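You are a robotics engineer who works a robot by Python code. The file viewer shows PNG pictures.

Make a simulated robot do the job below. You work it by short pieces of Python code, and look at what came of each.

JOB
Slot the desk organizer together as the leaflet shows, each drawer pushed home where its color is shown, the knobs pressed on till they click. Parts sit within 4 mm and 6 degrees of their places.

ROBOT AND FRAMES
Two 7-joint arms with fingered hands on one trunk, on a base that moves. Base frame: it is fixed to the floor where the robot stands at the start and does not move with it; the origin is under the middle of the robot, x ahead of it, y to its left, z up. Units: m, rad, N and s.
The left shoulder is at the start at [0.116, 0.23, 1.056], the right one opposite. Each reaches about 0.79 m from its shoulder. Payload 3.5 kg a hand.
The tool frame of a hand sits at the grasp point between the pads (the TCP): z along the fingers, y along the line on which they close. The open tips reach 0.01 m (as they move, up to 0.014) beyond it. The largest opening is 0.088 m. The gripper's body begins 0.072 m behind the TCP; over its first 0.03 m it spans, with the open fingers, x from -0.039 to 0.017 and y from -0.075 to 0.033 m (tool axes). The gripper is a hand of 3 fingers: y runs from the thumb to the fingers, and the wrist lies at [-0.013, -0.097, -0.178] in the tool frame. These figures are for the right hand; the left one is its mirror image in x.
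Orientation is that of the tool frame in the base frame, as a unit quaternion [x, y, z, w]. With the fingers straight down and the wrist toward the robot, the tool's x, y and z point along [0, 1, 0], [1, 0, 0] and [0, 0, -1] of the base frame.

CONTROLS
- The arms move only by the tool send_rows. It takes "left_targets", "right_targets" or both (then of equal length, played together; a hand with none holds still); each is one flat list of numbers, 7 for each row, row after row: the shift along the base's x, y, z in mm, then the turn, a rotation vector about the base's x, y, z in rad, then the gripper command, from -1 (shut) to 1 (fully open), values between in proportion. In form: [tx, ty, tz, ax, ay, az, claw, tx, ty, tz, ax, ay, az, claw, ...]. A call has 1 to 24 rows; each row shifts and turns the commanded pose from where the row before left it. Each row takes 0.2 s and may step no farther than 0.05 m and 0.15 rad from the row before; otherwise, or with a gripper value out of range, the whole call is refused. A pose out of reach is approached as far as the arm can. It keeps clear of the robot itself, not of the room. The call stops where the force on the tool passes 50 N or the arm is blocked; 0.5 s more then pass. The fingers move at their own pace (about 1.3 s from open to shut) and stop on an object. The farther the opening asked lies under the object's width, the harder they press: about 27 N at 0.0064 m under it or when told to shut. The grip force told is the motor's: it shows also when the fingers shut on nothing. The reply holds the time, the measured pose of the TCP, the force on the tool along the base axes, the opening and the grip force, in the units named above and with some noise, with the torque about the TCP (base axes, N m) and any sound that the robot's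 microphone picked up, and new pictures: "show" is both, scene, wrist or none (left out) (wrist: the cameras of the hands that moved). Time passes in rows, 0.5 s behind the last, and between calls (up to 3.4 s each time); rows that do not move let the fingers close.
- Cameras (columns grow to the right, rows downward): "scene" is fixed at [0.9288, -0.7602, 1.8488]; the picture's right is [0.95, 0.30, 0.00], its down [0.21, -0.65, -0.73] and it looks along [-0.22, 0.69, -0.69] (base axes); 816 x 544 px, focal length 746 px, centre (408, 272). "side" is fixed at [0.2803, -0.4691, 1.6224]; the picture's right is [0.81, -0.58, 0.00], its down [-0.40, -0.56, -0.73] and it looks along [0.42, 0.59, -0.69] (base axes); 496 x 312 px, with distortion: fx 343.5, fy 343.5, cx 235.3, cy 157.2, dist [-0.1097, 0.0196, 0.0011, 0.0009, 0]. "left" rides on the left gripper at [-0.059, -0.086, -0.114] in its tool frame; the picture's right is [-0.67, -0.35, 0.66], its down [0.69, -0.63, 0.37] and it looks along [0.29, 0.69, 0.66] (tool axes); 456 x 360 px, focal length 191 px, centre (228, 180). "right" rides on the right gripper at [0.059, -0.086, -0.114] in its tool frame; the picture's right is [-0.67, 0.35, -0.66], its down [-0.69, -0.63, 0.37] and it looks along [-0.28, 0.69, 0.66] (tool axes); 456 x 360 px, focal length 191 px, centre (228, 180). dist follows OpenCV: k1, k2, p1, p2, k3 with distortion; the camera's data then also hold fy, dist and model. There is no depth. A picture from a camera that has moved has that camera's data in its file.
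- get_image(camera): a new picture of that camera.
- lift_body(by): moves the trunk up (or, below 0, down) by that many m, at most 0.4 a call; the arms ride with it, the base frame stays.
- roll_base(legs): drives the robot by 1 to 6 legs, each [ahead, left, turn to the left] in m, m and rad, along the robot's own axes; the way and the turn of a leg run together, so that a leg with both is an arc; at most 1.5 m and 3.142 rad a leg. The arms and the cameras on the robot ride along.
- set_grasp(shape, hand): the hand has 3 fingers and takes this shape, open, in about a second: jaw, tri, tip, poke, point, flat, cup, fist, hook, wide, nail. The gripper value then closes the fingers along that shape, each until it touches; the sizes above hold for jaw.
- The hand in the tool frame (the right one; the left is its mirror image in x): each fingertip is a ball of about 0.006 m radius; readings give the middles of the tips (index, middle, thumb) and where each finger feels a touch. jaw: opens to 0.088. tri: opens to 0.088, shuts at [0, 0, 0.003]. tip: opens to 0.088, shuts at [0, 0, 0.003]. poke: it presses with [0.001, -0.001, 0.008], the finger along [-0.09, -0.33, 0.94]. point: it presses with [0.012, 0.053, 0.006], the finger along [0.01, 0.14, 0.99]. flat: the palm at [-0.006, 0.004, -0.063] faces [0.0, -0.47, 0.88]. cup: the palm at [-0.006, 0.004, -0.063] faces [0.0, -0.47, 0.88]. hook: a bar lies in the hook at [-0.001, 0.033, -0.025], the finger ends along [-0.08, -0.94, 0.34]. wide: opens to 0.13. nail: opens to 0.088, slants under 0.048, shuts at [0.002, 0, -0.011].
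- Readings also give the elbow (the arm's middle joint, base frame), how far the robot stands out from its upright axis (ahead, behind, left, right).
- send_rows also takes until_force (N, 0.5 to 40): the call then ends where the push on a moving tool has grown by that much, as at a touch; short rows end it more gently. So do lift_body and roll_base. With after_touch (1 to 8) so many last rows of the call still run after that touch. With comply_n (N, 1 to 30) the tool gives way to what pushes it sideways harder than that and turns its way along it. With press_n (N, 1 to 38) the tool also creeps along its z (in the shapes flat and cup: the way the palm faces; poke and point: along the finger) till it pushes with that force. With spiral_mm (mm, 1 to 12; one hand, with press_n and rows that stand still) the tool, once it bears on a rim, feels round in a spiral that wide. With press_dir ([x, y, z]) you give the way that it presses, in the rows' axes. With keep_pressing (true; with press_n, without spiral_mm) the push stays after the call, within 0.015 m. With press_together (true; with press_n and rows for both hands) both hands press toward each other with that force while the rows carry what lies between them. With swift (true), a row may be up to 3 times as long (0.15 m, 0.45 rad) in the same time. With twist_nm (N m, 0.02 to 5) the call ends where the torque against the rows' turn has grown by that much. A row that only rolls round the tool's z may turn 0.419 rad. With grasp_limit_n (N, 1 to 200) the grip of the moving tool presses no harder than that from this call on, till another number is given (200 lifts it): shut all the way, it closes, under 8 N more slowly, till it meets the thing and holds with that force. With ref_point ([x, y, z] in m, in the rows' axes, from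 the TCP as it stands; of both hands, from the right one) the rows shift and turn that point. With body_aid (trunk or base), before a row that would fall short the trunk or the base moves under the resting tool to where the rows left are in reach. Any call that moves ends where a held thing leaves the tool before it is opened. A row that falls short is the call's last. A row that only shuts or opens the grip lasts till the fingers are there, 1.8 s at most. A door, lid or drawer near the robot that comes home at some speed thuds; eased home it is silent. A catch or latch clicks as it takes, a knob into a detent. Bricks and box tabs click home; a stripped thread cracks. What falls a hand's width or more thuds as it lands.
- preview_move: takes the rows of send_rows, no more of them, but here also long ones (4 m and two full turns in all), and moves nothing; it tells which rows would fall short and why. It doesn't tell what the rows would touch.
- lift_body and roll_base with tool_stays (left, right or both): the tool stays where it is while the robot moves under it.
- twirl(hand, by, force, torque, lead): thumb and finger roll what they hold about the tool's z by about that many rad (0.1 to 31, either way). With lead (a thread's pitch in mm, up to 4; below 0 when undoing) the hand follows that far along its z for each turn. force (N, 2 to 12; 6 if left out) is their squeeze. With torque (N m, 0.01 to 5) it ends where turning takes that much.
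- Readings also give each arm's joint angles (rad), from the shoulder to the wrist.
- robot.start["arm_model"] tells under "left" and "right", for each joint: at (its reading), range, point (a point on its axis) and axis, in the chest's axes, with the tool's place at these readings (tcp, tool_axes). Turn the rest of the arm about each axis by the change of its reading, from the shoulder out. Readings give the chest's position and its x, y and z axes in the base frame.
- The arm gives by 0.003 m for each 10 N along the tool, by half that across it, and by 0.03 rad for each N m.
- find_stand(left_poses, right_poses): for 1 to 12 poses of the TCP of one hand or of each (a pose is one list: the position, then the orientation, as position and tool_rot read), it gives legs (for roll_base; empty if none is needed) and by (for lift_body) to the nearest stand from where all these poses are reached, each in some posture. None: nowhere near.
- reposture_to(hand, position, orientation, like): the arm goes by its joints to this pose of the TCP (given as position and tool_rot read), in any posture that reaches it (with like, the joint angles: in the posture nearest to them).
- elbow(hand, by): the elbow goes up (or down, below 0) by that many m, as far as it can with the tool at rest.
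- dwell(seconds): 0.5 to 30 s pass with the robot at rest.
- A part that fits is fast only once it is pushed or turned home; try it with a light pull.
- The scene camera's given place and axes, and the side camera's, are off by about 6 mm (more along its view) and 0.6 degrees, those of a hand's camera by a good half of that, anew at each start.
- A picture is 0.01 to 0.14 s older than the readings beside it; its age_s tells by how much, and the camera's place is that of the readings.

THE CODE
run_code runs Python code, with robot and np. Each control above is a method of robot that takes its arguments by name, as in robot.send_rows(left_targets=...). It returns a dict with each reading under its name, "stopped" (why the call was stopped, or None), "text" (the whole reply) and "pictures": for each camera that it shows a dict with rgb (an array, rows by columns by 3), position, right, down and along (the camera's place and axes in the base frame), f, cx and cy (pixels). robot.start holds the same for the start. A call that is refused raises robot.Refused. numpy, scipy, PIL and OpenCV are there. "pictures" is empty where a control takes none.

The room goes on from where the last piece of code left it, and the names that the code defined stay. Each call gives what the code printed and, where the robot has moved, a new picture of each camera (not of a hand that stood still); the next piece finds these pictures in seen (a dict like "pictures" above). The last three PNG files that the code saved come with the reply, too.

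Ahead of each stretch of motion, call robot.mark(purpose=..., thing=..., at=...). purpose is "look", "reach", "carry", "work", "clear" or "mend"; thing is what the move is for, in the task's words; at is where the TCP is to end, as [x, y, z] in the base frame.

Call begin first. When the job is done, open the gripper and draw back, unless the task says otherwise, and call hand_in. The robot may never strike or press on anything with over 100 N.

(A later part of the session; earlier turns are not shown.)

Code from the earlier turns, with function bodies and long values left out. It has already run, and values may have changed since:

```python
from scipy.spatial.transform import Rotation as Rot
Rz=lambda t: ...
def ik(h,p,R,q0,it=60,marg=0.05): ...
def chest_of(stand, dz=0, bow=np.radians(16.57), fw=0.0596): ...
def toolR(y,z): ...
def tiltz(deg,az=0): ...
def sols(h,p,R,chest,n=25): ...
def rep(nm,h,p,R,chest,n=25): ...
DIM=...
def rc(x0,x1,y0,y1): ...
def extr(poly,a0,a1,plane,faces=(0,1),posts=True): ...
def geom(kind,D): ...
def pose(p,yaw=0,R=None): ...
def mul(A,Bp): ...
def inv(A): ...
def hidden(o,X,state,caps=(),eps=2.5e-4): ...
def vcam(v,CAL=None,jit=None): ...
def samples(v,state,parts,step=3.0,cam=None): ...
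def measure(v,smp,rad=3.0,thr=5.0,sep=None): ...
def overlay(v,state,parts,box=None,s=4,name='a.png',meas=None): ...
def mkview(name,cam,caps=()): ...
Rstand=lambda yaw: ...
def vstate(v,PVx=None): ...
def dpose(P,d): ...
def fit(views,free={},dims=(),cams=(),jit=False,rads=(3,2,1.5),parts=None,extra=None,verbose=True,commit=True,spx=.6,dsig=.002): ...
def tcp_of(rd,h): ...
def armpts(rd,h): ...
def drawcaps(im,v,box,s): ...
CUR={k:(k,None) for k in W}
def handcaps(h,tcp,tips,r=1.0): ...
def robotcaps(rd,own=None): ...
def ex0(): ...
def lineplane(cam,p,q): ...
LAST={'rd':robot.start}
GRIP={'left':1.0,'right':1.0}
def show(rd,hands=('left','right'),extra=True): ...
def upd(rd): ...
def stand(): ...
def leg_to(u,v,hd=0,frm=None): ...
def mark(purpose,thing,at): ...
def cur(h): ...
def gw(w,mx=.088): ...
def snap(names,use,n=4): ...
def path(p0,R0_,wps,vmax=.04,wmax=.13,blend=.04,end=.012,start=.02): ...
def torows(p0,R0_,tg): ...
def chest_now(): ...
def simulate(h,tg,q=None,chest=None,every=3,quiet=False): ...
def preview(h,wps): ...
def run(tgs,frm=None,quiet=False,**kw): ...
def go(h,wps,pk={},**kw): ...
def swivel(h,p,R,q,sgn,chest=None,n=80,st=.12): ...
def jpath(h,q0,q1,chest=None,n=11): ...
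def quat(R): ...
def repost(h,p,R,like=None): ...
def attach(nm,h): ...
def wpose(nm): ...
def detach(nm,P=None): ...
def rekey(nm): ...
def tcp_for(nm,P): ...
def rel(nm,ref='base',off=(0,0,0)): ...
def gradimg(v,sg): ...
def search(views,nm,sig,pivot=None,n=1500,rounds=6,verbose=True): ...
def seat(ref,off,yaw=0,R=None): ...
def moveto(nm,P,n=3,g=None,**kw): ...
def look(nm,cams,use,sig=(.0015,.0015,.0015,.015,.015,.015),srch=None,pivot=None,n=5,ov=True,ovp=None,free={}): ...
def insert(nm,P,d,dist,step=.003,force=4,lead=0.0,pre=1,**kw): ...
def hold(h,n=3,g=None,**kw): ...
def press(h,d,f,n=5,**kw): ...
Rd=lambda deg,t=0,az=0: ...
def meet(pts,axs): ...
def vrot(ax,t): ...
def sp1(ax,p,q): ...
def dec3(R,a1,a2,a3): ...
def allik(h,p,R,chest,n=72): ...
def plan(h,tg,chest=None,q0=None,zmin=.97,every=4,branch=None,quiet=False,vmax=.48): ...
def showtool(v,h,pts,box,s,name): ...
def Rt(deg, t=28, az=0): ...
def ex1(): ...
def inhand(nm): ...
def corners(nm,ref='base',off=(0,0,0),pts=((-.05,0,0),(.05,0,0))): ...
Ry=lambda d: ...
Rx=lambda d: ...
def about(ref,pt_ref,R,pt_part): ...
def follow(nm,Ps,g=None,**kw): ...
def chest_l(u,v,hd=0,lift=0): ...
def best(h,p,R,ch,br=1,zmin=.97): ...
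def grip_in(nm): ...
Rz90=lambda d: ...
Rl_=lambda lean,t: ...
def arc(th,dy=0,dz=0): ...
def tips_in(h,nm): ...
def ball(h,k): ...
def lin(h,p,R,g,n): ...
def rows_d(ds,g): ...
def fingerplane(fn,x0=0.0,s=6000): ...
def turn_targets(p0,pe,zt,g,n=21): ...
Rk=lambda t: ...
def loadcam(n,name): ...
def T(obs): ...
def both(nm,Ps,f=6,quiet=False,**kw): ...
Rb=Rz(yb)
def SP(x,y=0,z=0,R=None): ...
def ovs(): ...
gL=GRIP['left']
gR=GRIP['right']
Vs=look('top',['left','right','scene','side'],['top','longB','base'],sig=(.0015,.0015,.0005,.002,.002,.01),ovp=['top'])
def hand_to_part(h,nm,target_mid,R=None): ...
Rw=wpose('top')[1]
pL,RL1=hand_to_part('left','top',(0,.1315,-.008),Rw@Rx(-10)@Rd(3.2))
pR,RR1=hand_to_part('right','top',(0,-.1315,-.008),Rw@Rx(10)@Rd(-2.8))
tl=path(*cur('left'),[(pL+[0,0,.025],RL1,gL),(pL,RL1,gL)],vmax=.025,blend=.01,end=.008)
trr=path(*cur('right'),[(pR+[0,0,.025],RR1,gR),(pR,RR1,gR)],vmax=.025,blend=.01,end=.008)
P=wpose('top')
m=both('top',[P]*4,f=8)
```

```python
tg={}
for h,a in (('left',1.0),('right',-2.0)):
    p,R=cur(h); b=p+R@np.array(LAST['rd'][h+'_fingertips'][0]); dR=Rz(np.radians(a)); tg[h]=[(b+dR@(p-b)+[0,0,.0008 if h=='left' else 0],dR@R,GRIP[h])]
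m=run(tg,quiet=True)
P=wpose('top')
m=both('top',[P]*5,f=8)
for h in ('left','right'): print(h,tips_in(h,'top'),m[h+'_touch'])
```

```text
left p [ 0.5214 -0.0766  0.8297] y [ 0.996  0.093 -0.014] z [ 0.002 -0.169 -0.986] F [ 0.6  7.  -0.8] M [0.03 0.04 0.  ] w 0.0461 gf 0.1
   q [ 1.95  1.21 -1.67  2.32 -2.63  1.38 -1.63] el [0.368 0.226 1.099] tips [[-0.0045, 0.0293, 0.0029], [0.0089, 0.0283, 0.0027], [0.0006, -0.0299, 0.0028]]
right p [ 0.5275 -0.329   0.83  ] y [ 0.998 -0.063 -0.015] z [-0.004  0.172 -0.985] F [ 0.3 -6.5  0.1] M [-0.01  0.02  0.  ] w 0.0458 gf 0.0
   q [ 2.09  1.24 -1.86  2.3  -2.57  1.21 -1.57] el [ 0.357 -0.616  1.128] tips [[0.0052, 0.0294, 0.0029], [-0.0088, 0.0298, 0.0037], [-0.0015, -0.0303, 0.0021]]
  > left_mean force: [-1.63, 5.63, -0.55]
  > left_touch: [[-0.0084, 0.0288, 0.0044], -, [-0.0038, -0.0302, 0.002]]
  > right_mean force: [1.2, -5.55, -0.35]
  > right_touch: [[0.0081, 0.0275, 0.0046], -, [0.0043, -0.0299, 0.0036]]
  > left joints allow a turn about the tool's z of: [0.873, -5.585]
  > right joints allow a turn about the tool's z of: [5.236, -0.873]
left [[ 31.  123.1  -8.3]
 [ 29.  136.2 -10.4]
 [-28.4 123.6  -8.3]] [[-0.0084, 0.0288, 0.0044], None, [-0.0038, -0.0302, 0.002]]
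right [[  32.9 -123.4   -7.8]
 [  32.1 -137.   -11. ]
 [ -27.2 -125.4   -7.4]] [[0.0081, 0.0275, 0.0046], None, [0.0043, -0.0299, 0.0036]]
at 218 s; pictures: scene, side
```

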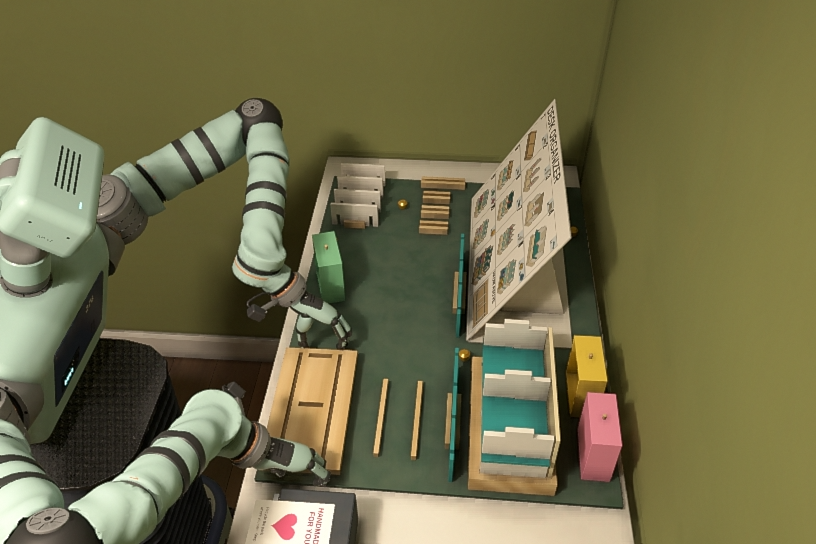

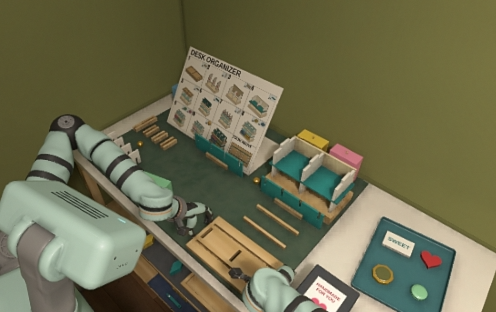

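```python
attach('top','right')
P=wpose('top')
m=both('top',[(P[0]+[0,0,z],P[1]) for z in (.002,.006,.012,.02)],f=8)
Vs=look('top',['left','right','scene'],['top'],sig=(.0015,.0015,.0015,.015,.015,.015),ovp=['top'])
print(wpose('top')[0],np.degrees(Rot.from_matrix(wpose('top')[1]).as_rotvec()))
for h in ('left','right'): print(h,tips_in(h,'top'),m[h+'_touch'])
```

```text
left p [ 0.5206 -0.0757  0.8485] y [ 0.996  0.094 -0.011] z [ 0.005 -0.17  -0.985] F [-0.   8.6 -1.6] M [ 0.03 -0.04  0.02] w 0.0456 gf 0.1
   q [ 1.99  1.23 -1.65  2.32 -2.57  1.4  -1.66] el [0.364 0.227 1.111] tips [[-0.0045, 0.0293, 0.0029], [0.0089, 0.0283, 0.0027], [-0.0007, -0.0296, 0.001]]
right p [ 0.5271 -0.3286  0.8488] y [ 0.998 -0.064 -0.008] z [ 0.004  0.173 -0.985] F [-0.1 -8.5 -0.8] M [-0.06  0.03 -0.01] w 0.0476 gf 0.0
   q [ 2.13  1.26 -1.84  2.31 -2.52  1.23 -1.61] el [ 0.35  -0.621  1.141] tips [[0.0052, 0.0294, 0.0029], [-0.0088, 0.0298, 0.0037], [-0.001, -0.0302, 0.0036]]
  > left_touch: [[-0.0091, 0.0294, 0.0059], -, [-0.0037, -0.0303, 0.0033]]
  > right_touch: [[0.0088, 0.0286, 0.0052], -, [0.0032, -0.0291, 0.004]]
  > left joints allow a turn about the tool's z of: [0.873, -5.585]
  > right joints allow a turn about the tool's z of: [5.236, -0.873]
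views: [('left', 332, 0.21), ('right', 365, 0.15), ('scene', 215, 0.14)]
top#128 [ 0.1259 -0.0136  0.0173] rv [126.9 116.7   9.6] moved [ 0.9 -0.2  0.8 -0.2  0.2 -0.1] sd [0.2 0.2 0.3 0.1 0.1 0.1]
[ 0.5218 -0.201   0.8537] [ 0.2729 -0.661   0.9746]
left [[ 30.5 122.5  -8.5]
 [ 28.4 135.6 -10.6]
 [-28.5 122.1  -5.9]] [[-0.0091, 0.0294, 0.0059], None, [-0.0037, -0.0303, 0.0033]]
right [[  32.8 -124.5   -6.8]
 [  32.  -138.2  -10. ]
 [ -27.1 -125.6   -7.4]] [[0.0088, 0.0286, 0.0052], None, [0.0032, -0.0291, 0.004]]
at 219 s; pictures: scene, right, left, side, a.png, b.png, c.png
```

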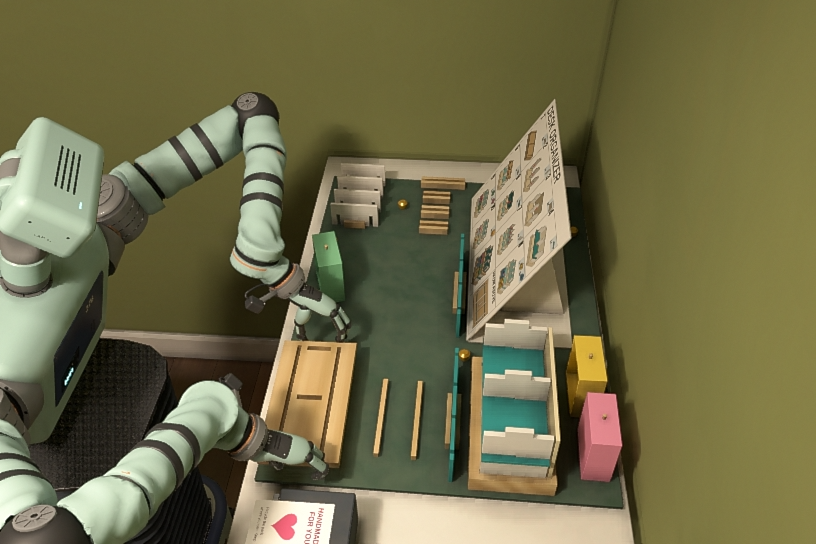

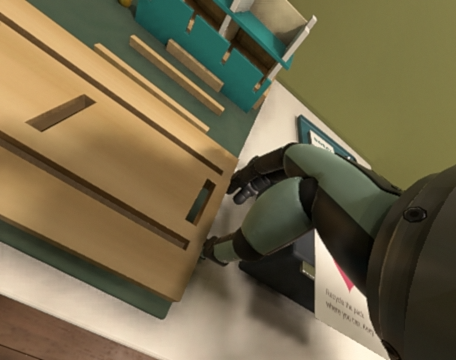

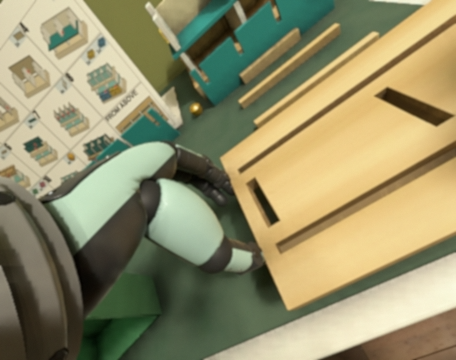

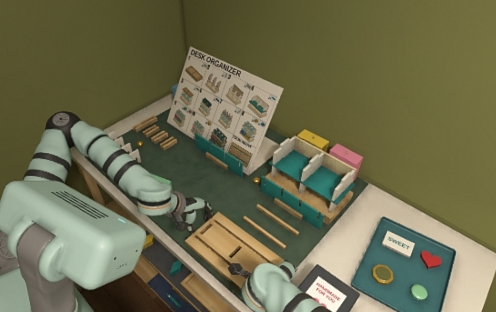

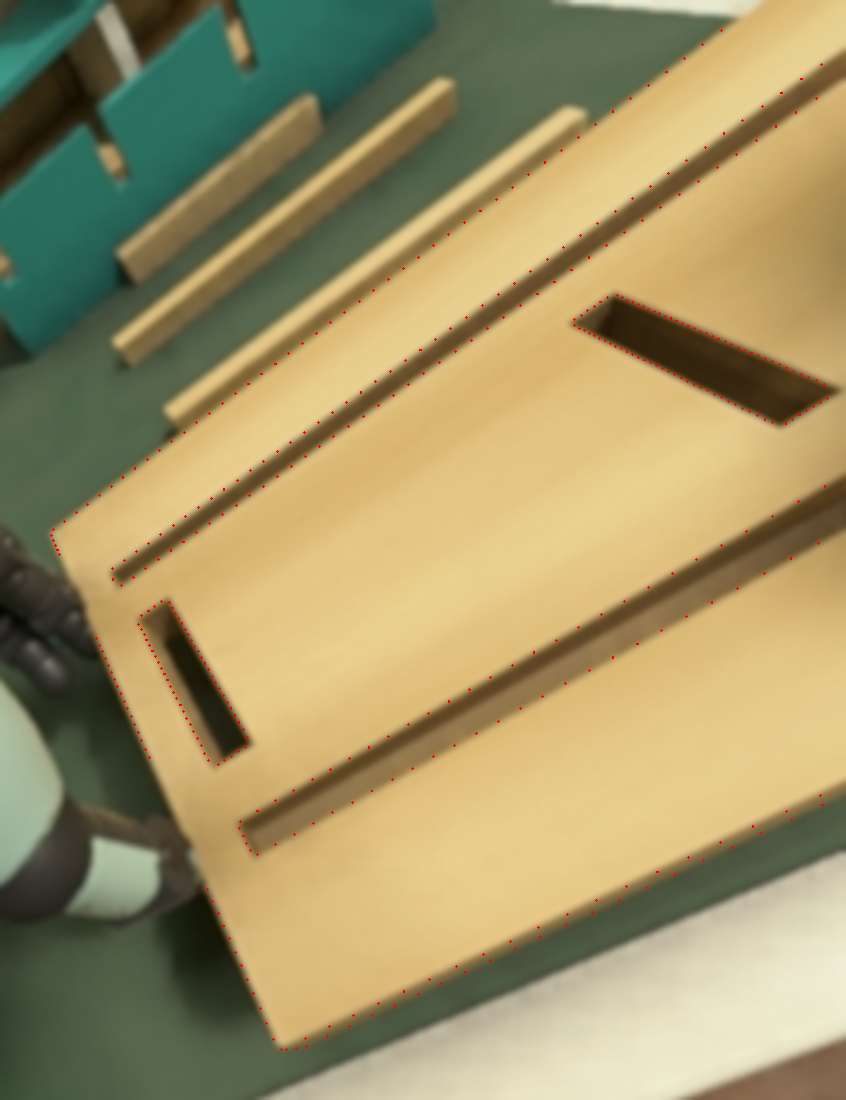

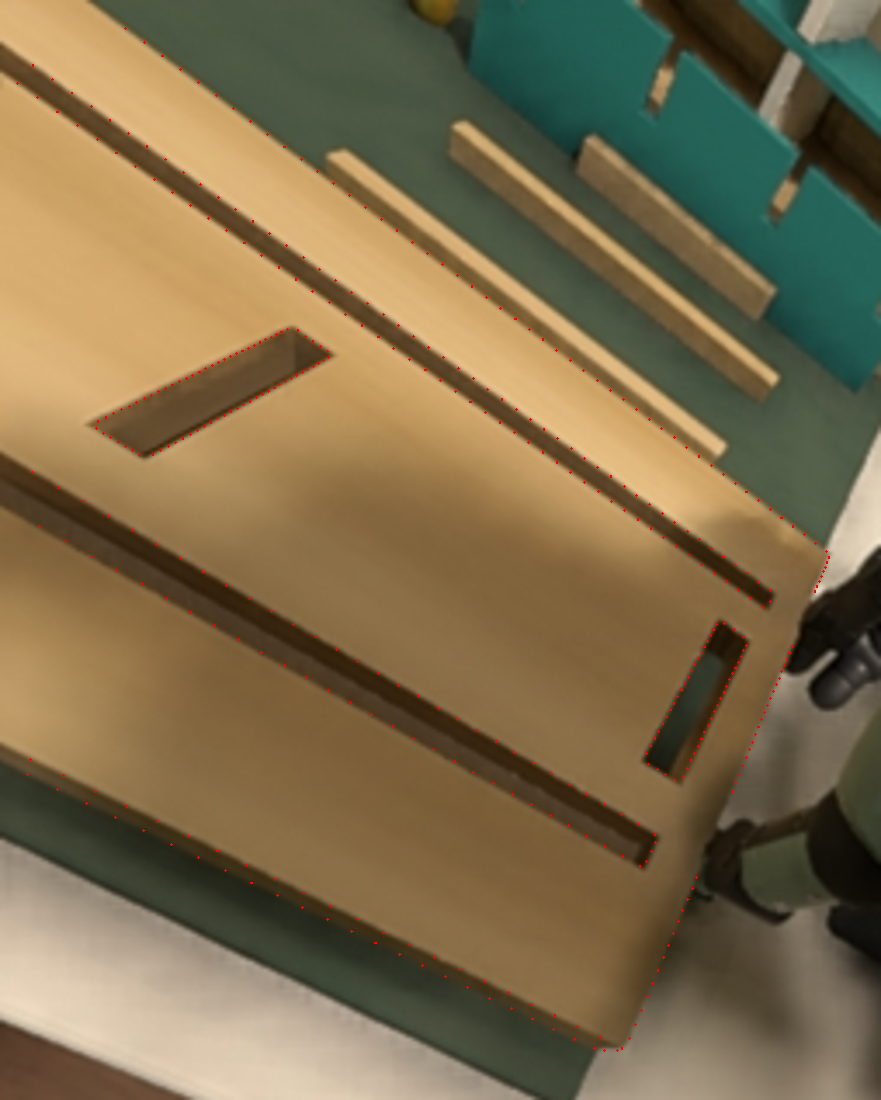

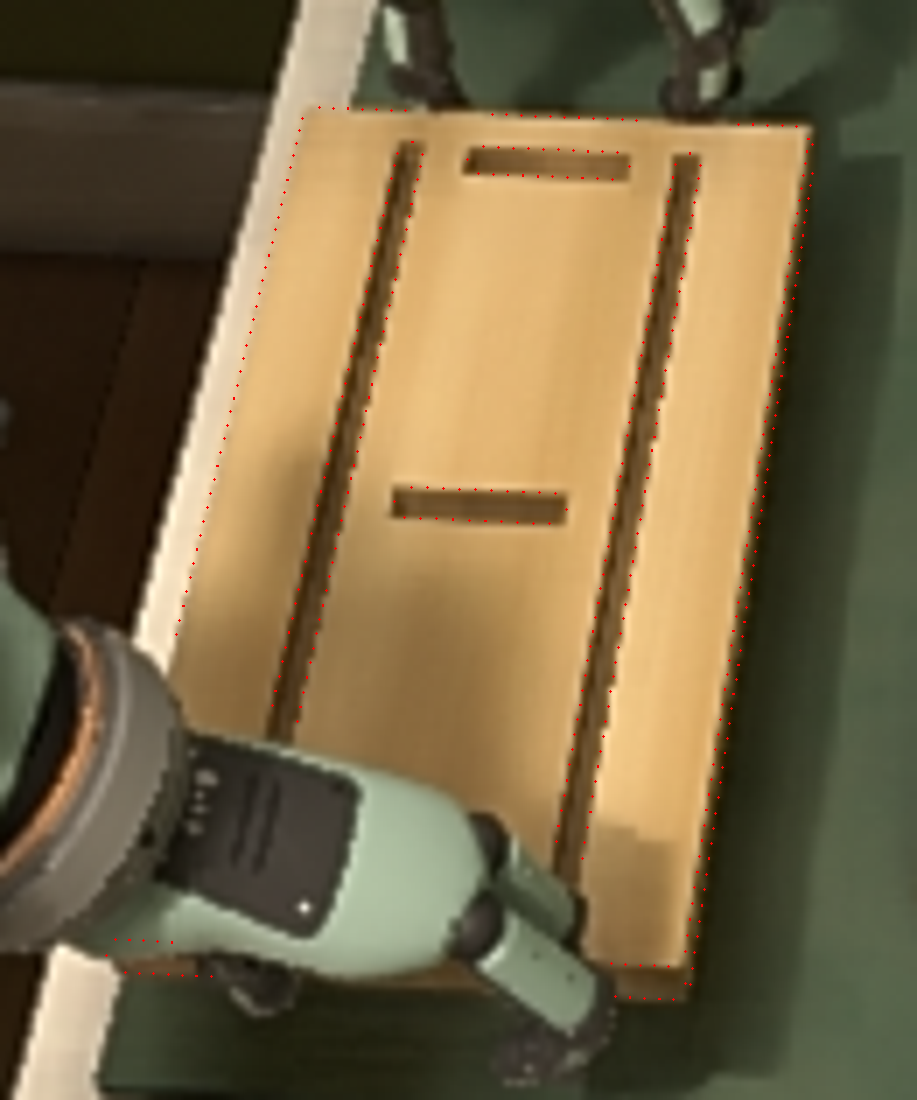

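```python
P=wpose('top')
Ps=[(p,R) for p,R,g in path(P[0],P[1],[((.53,-.202,.92),Rb,0),((.572,-.2034,.979),Rb,0)],vmax=.025,blend=.03,start=.012,end=.01)]
print(len(Ps))
m=both('top',Ps,f=8)
if not m.get('stopped'):
    rd=robot.roll_base(legs=[leg_to(.16,-.198,0)]); m=upd(rd); show(m); print(stand())
print(wpose('top')[0],np.degrees(Rot.from_matrix(wpose('top')[1]).as_rotvec()))
```

```text
7
left p [ 0.5736 -0.0777  0.9728] y [ 0.997  0.072 -0.024] z [-0.011 -0.174 -0.985] F [-0.9  7.3 -0.9] M [ 0.04 -0.02 -0.03] w 0.0457 gf 0.1
   q [ 2.2   1.25 -1.52  2.03 -2.15  1.44 -2.08] el [0.35  0.218 1.158] tips [[-0.0045, 0.0293, 0.0029], [0.0089, 0.0283, 0.0027], [-0.0007, -0.0296, 0.001]]
right p [ 0.5748 -0.3333  0.9753] y [ 0.996 -0.083 -0.024] z [-0.01   0.167 -0.986] F [-0.5 -7.6 -0.3] M [-0.02  0.04  0.03] w 0.0458 gf 0.0
   q [ 2.35  1.29 -1.72  2.04 -2.06  1.31 -2.05] el [ 0.331 -0.613  1.181] tips [[0.0052, 0.0294, 0.0029], [-0.0088, 0.0298, 0.0037], [-0.0001, -0.0297, 0.0022]]
  > left_touch: [[-0.0094, 0.0283, 0.0047], -, [-0.005, -0.0302, 0.0036]]
  > right_touch: [[0.0102, 0.0279, 0.0039], -, [0.0053, -0.0308, 0.003]]
  > left joints allow a turn about the tool's z of: [0.698, -5.76]
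  > right joints allow a turn about the tool's z of: [5.236, -0.698]
left p [ 0.7176 -0.0752  0.9741] y [ 0.997  0.075 -0.025] z [-0.011 -0.174 -0.985] F [ 0.   8.  -1.6] M [ 0.01 -0.   -0.01] w 0.0461 gf 0.0
   q [ 2.2   1.25 -1.52  2.03 -2.15  1.44 -2.08] el [0.487 0.221 1.161] tips [[-0.0045, 0.0293, 0.0029], [0.0089, 0.0283, 0.0027], [-0.0001, -0.0303, 0.003]]
right p [ 0.7199 -0.3308  0.976 ] y [ 0.997 -0.079 -0.022] z [-0.009  0.168 -0.986] F [-0.4 -6.3 -1.6] M [-0.03 -0.05  0.08] w 0.0459 gf 0.1
   q [ 2.35  1.29 -1.72  2.04 -2.07  1.31 -2.05] el [ 0.475 -0.614  1.184] tips [[0.0052, 0.0294, 0.0029], [-0.0088, 0.0298, 0.0037], [0.0003, -0.0301, 0.003]]
  > left_touch: [[-0.0094, 0.029, 0.0048], -, [-0.0055, -0.0292, 0.0042]]
  > right_touch: [[0.009, 0.0295, 0.0048], -, [0.0046, -0.0305, 0.0025]]
[ 0.1646 -0.1997  0.0021]
[ 0.7165 -0.203   0.9803] [-0.0263  0.192   0.1496]
at 223 s; pictures: scene, right, left, side
```

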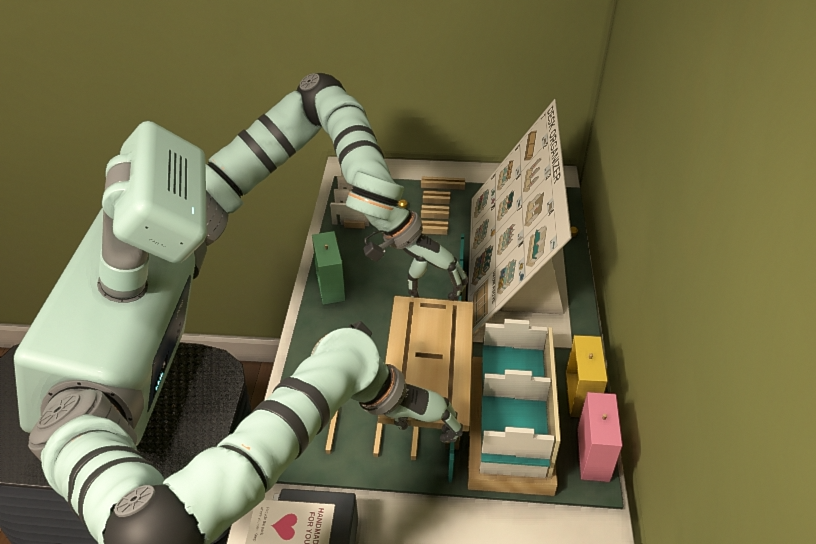

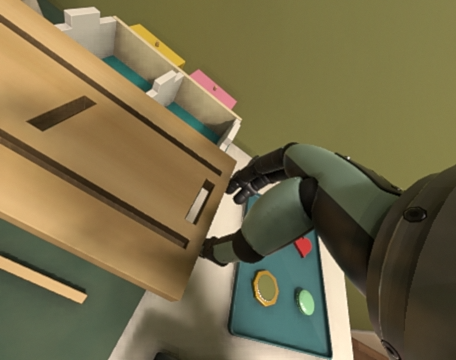

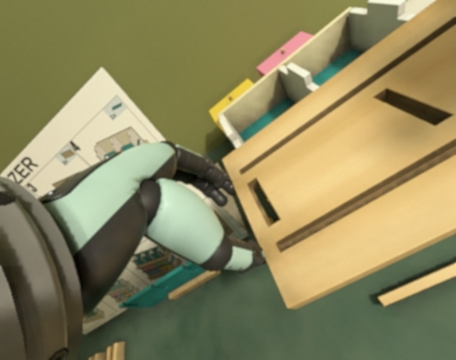

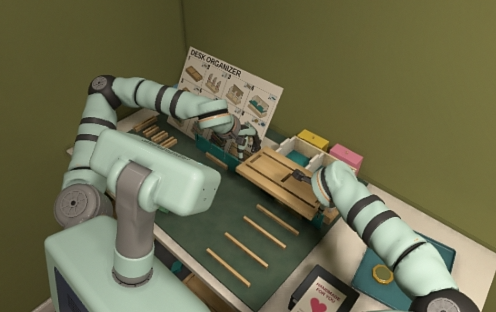

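```python
for k in ('up1','up2','up3'): rekey(k)
fr={CUR[k][0]:(.0007,.0005,0,.01,0,.005) for k in ('up1','up2','up3')}
Vs=look('top',['left','right','scene','side'],['top','up1','up2','up3','back','base','shelf'],sig=(.001,.001,.001,.008,.008,.008),free=fr,ov=False,n=8)
for k in ('up1','up2','up3'):
    P=wpose(k); print(k,'tab top',(P[0]+P[1]@[0,0,DIM['uH']+DIM['tabH']]).round(4))
print(wpose('top')[0],np.degrees(Rot.from_matrix(wpose('top')[1]).as_rotvec()))
overlay(Vs[0],vstate(Vs[0]),['up1','up2','up3','top'],box=(200,0,456,200),s=5,name='a.png')
overlay(Vs[1],vstate(Vs[1]),['up1','up2','up3','top'],box=(0,0,256,200),s=5,name='b.png')
overlay(Vs[2],vstate(Vs[2]),['up1','up2','up3','top'],name='c.png')
```

```text
views: [('left', 278, 0.22), ('right', 491, 0.25), ('scene', 625, 0.19), ('side', 150, 0.13)]
top#132 [ 0.126  -0.0123  0.0192] rv [126.8 117.2  10.5] moved [ 0.1  1.2  1.9  0.6 -0.2  0.3] sd [0.1 0.1 0.2 0.2 0.1 0.1]
up1#129 [ 0.853  -0.3085  0.829 ] rv [ 0.1  0.  -0.3] moved [ 0.2 -0.   0.   0.1  0.  -0.2] sd [0.3 0.4 0.  0.2 0.  0.2]
up2#130 [ 0.853  -0.2036  0.829 ] rv [ 0.3  0.  -0.3] moved [ 0.  -0.2  0.   0.3  0.  -0.2] sd [0.3 0.4 0.  0.2 0.  0.2]
up3#131 [ 0.8533 -0.0984  0.829 ] rv [ 0.2  0.  -0.2] moved [ 0.1 -0.   0.   0.2  0.  -0.1] sd [0.3 0.4 0.  0.2 0.  0.2]
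up1 tab top [ 0.853  -0.3087  0.9547]
up2 tab top [ 0.853  -0.2042  0.9547]
up3 tab top [ 0.8533 -0.0989  0.9547]
[ 0.7177 -0.2027  0.9784] [-0.2238  0.8717 -0.0503]
at 224 s; pictures: a.png, b.png, c.png
```

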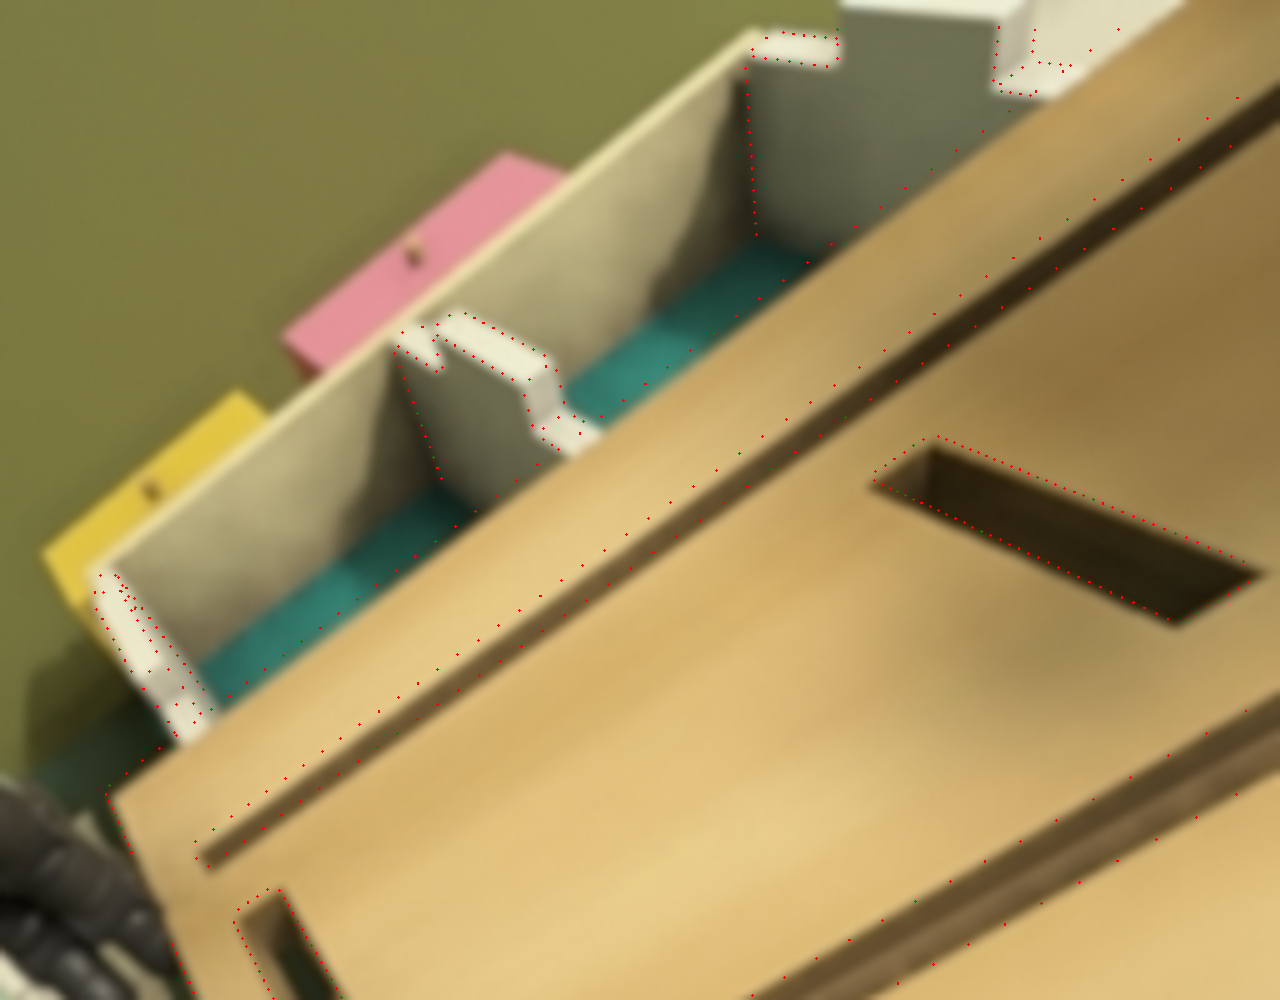

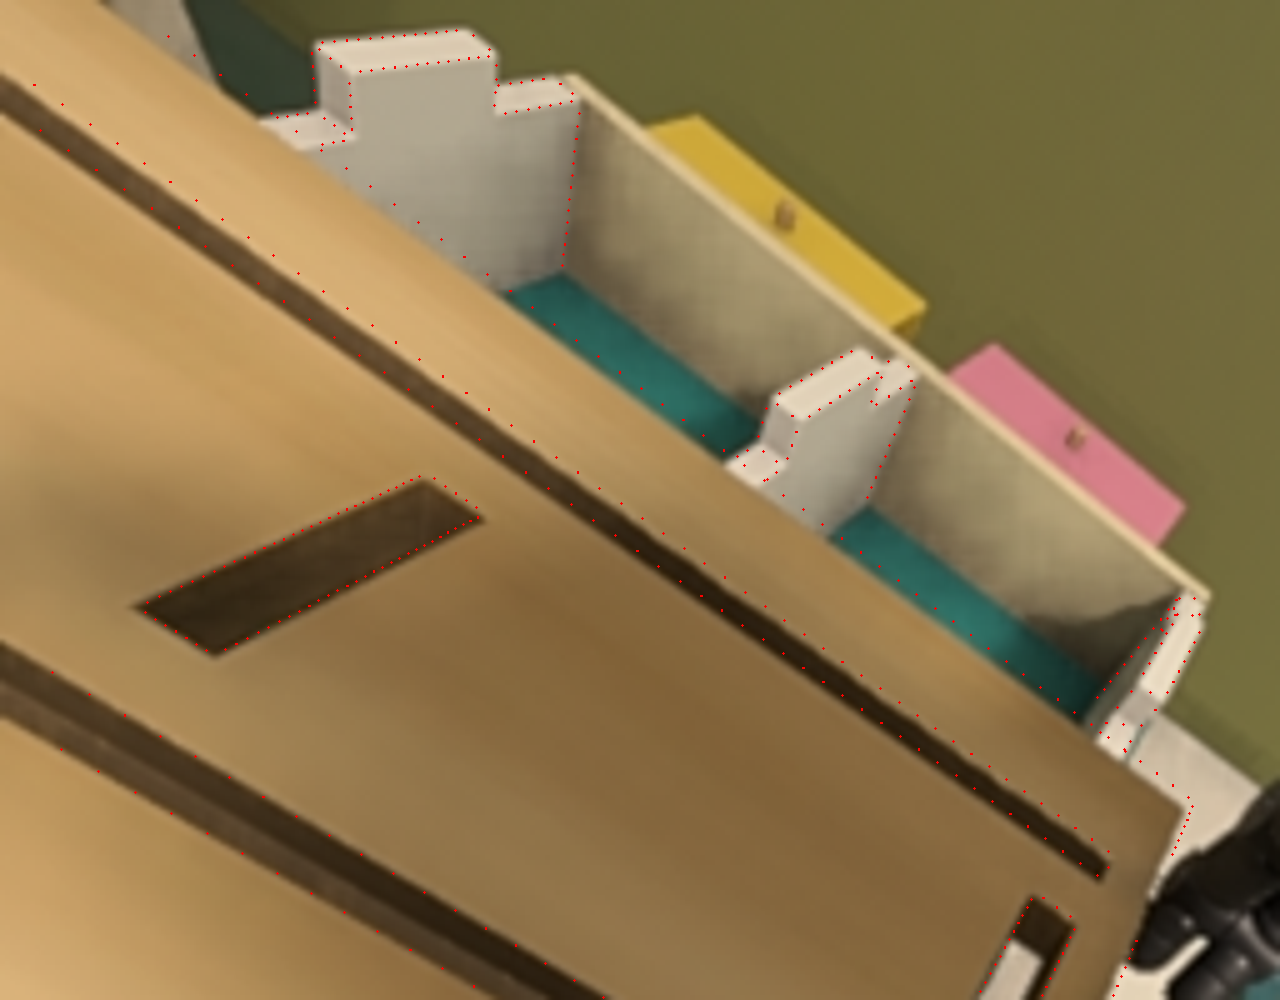

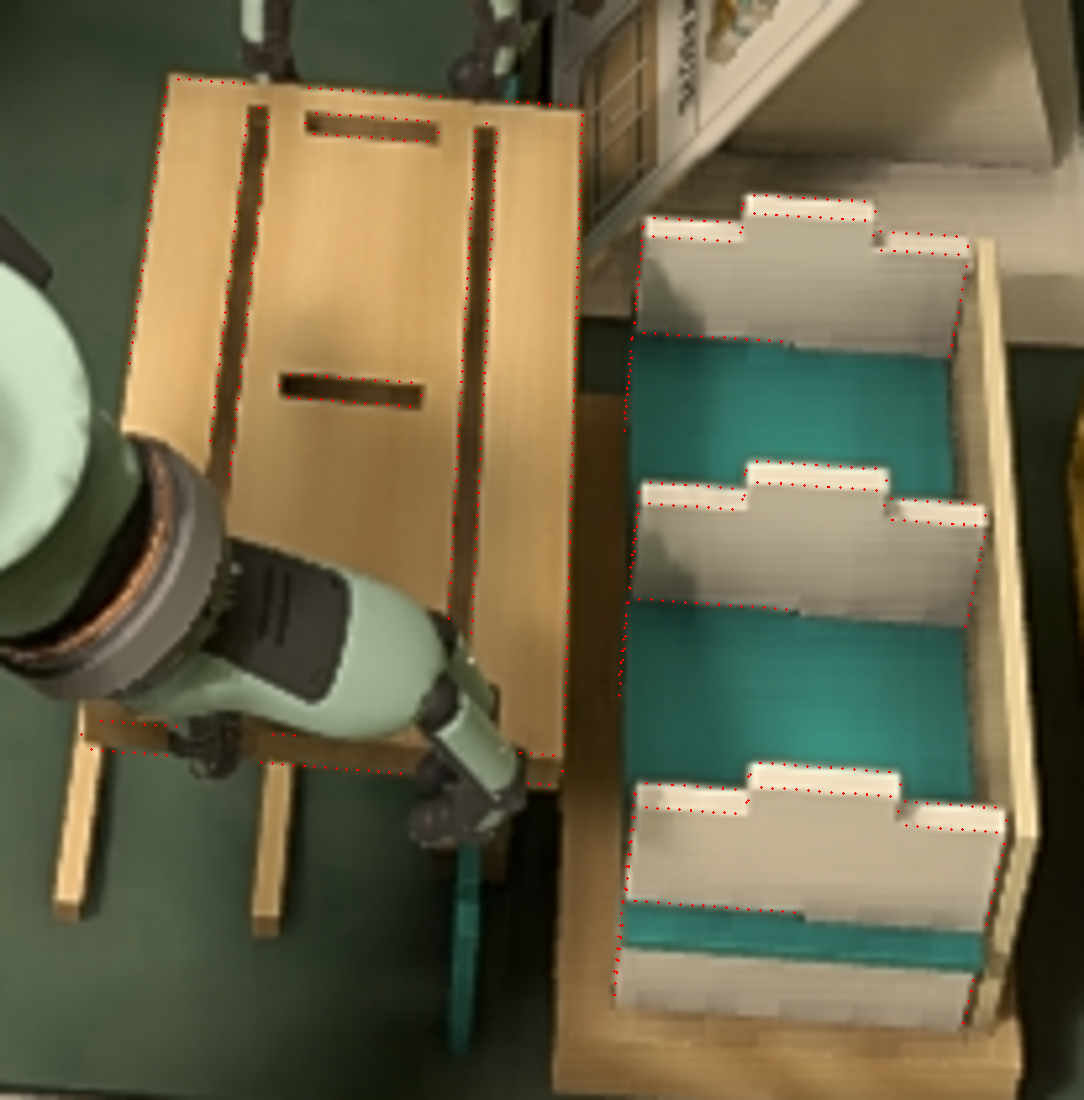

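```python
search(Vs[:3],'top',(.002,.002,.002,.03,.03,.03))
for v in Vs: v['jit']=None
fit(Vs,{CUR['top'][0]:(.002,.002,.002,.02,.02,.02),**fr},rads=(3,2,1.5),jit=True)
for k in ('up1','up2','up3'):
    P=wpose(k); print(k,'tab top',(P[0]+P[1]@[0,0,DIM['uH']+DIM['tabH']]).round(4))
print(wpose('top')[0],np.degrees(Rot.from_matrix(wpose('top')[1]).as_rotvec()))
print([None if v.get('jit') is None else (v['jit']*1e3).round(1) for v in Vs])
for h in ('left','right'): print(h,tips_in(h,'top'))
overlay(Vs[0],vstate(Vs[0]),['up1','up2','up3','top'],box=(200,0,456,320),s=4,name='a.png')
overlay(Vs[1],vstate(Vs[1]),['up1','up2','up3','top'],box=(0,0,256,320),s=4,name='b.png')
overlay(Vs[2],vstate(Vs[2]),['up1','up2','up3','top'],name='c.png')
```

```text
search top 1820.8 -> 2162.3 [ 0.   0.1  0.9  1.6 -0.2  0.3]
views: [('left', 489, 0.25), ('right', 625, 0.2), ('scene', 624, 0.19), ('side', 133, 0.13)]
top#132 [ 0.1262 -0.0123  0.0201] rv [127.3 118.   12.3] moved [ 0.2 -0.1  0.1 -0.2  0.1  0. ] sd [0.1 0.1 0.1 0.1 0.1 0.1]
up1#129 [ 0.8531 -0.3085  0.829 ] rv [ 0.1  0.  -0.3] moved [ 0.1  0.   0.   0.   0.  -0.1] sd [0.3 0.4 0.  0.2 0.  0.2]
up2#130 [ 0.8531 -0.2036  0.829 ] rv [ 0.2 -0.  -0.4] moved [ 0.  -0.   0.  -0.   0.  -0.1] sd [0.3 0.4 0.  0.2 0.  0.2]
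up3#131 [ 0.8534 -0.0983  0.829 ] rv [ 0.2  0.  -0.2] moved [ 0.1  0.1  0.  -0.   0.  -0. ] sd [0.3 0.4 0.  0.2 0.  0.2]
up1 tab top [ 0.8531 -0.3087  0.9547]
up2 tab top [ 0.8531 -0.2041  0.9547]
up3 tab top [ 0.8534 -0.0987  0.9547]
[ 0.7177 -0.2024  0.9775] [-0.2449  2.3534 -0.0702]
[array([-1.1, -0.3, -0.4, -1.7,  2.7,  1.4]), array([-0.2, -0.2, -0.7, -2.3,  0.4, -0.7]), None, None]
left [[ 29.5 124.5  -4.4]
 [ 27.5 137.6  -6.6]
 [-30.3 124.3  -6.3]]
right [[  32.2 -125.1   -3.4]
 [  31.6 -138.7   -6.6]
 [ -27.5 -125.2   -5.4]]
at 224 s; pictures: a.png, b.png, c.png
```

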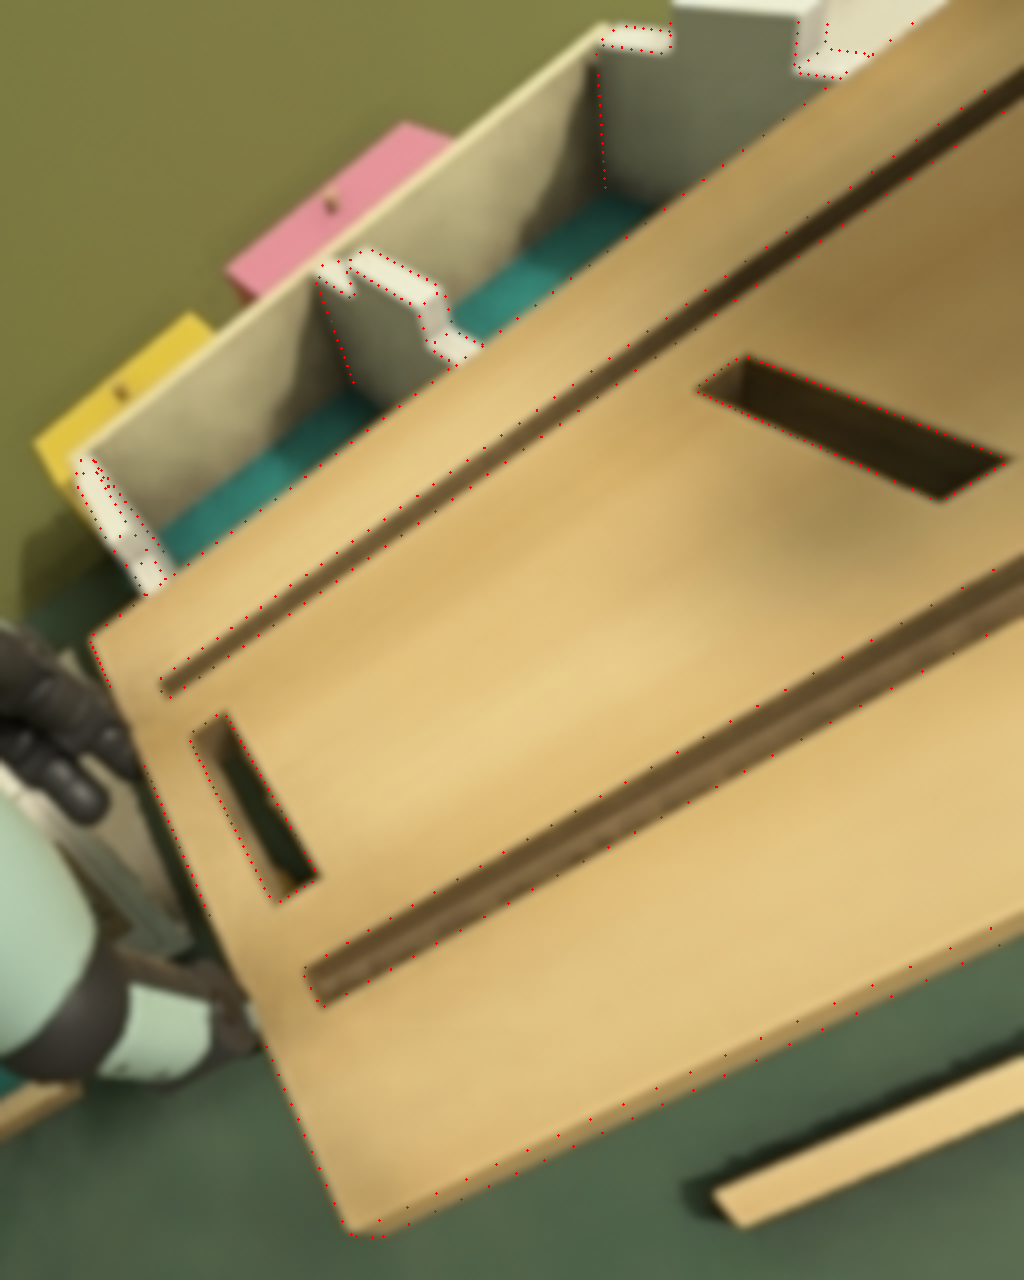

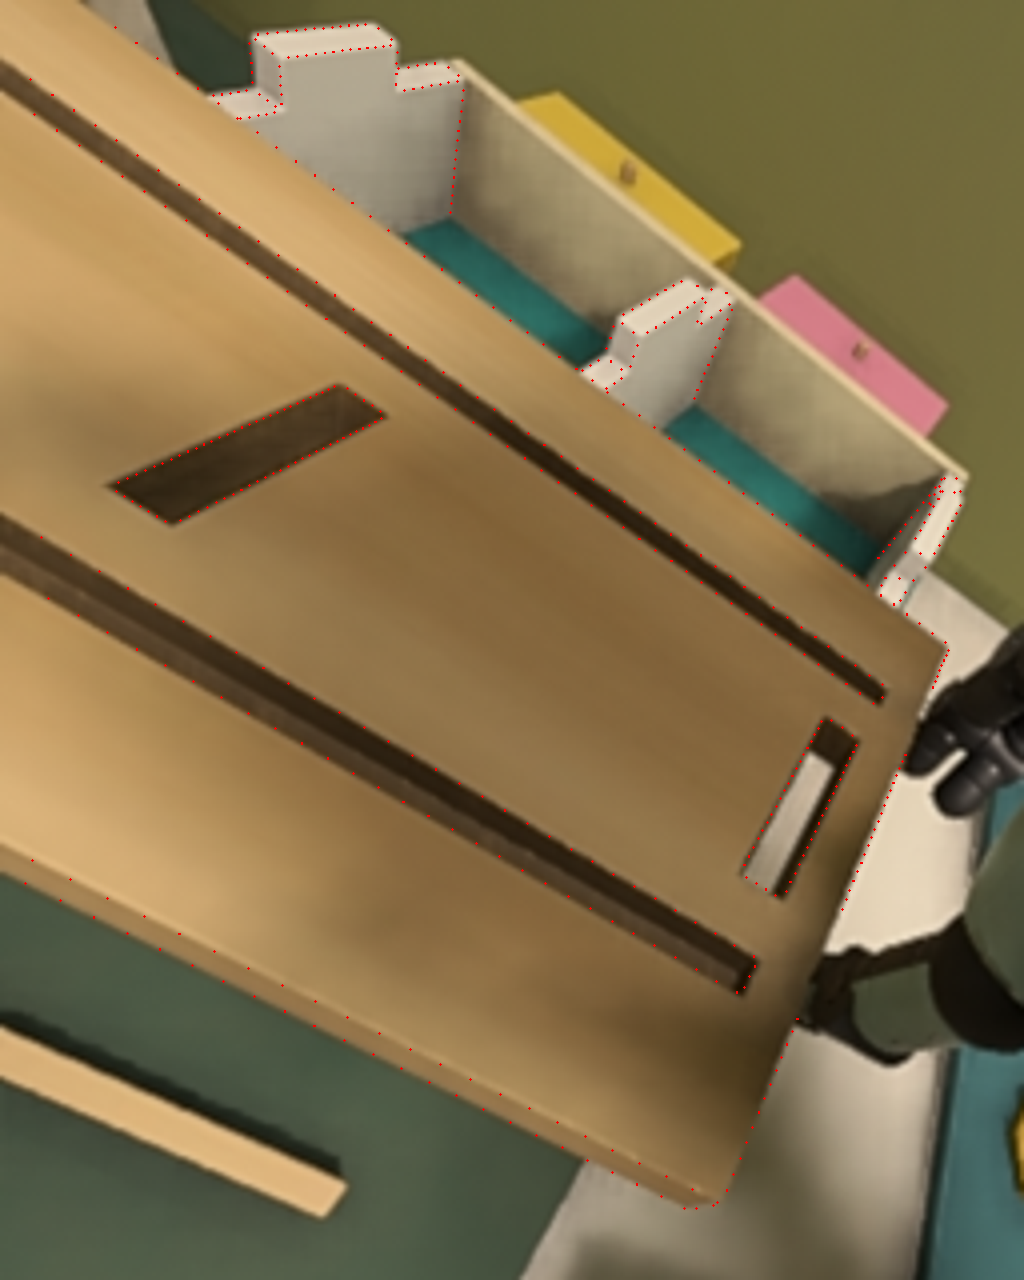

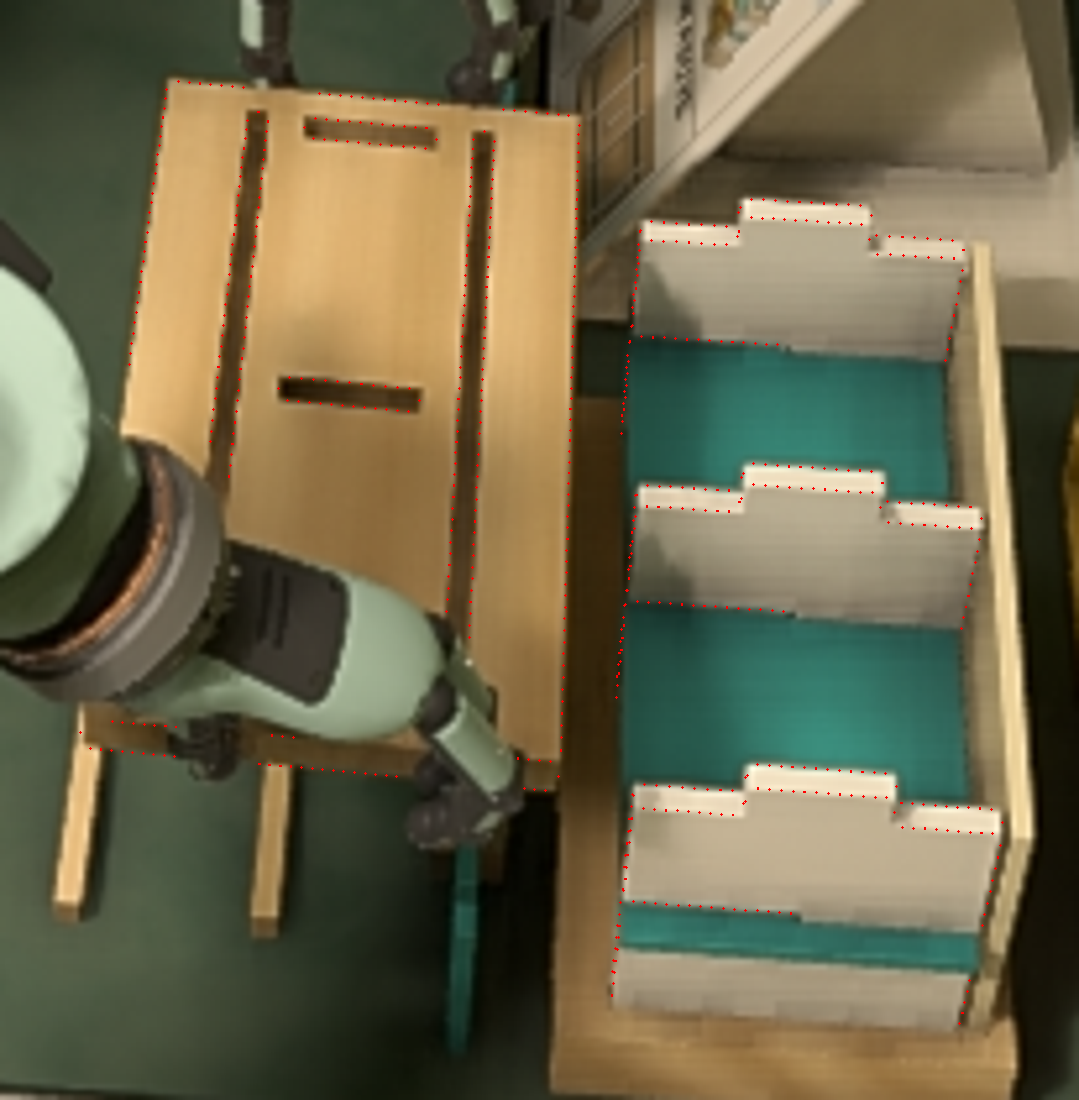

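```python
P=wpose('top'); TT=np.array([.8532,-.2038,.9547]); Rt_=Rz(np.radians(-.12))
Ps=[(p,R) for p,R,g in path(P[0],P[1],[((.75,-.2035,.9805),Rt_,0),((.835,-.2038,.9795),Rt_,0),(TT+[0,0,.0195],Rt_,0)],vmax=.025,blend=.015,start=.01,end=.006)]
print(len(Ps))
m=both('top',Ps,f=11)
Vs=look('top',['left','right','scene'],['top','up1','up2','up3','back','base','shelf'],sig=(.0015,.0015,.0015,.015,.015,.015),srch=(.001,.001,.001,.015,.01,.01),ovp=['top','up1','up2','up3'],n=3)
print(wpose('top')[0],np.degrees(Rot.from_matrix(wpose('top')[1]).as_rotvec()))
for h in ('left','right'): print(h,tips_in(h,'top'))
```

```text
8
left p [ 0.8544 -0.0772  0.9713] y [0.997 0.076 0.019] z [ 0.031 -0.169 -0.985] F [ 0.3 12.  -2.4] M [0.06 0.02 0.05] w 0.0459 gf 0.1
   q [ 2.11  0.99 -1.52  1.44 -2.09  1.28 -2.35] el [0.541 0.159 1.136] tips [[-0.0045, 0.0293, 0.0029], [0.0089, 0.0283, 0.0027], [0.0012, -0.0296, 0.0015]]
right p [ 0.8554 -0.3313  0.9702] y [ 0.996 -0.082  0.018] z [ 0.032  0.171 -0.985] F [ -0.1 -11.4  -1.5] M [-0.08  0.02  0.01] w 0.0476 gf 0.0
   q [ 2.2   1.03 -1.69  1.45 -1.96  1.17 -2.33] el [ 0.53  -0.556  1.156] tips [[0.0048, 0.0283, 0.0039], [-0.0088, 0.0298, 0.0037], [0.0003, -0.0301, 0.003]]
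  > left_touch: [[-0.0083, 0.0305, 0.0066], -, [-0.004, -0.0297, 0.0032]]
  > right_touch: [[0.0086, 0.0294, 0.0073], -, [0.0042, -0.0302, 0.0034]]
  > left joints allow a turn about the tool's z of: [0.524, -1.396]
  > right joints allow a turn about the tool's z of: [1.396, -0.349]
search top 1407.2 -> 1911.2 [ 0.8 -0.9 -3.1 -0.2  0.2 -0.2]
views: [('left', 360, 0.21), ('right', 456, 0.21), ('scene', 371, 0.17)]
top#133 [ 0.1264 -0.0128  0.0174] rv [127.7 117.7  11.8] moved [-0.6  0.4  0.4  0.1  0.1 -0.2] sd [0.2 0.1 0.2 0.1 0.1 0.1]
[ 0.8531 -0.2031  0.9747] [ 0.2171 -0.1509  0.0297]
left [[ 30.9 123.2  -5.5]
 [ 28.9 136.3  -7.6]
 [-28.3 124.6  -6. ]]
right [[  30.9 -125.1   -6.6]
 [  31.3 -138.7   -8.7]
 [ -27.6 -124.9   -7.4]]
at 226 s; pictures: scene, right, left, side, a.png, b.png, c.png
```

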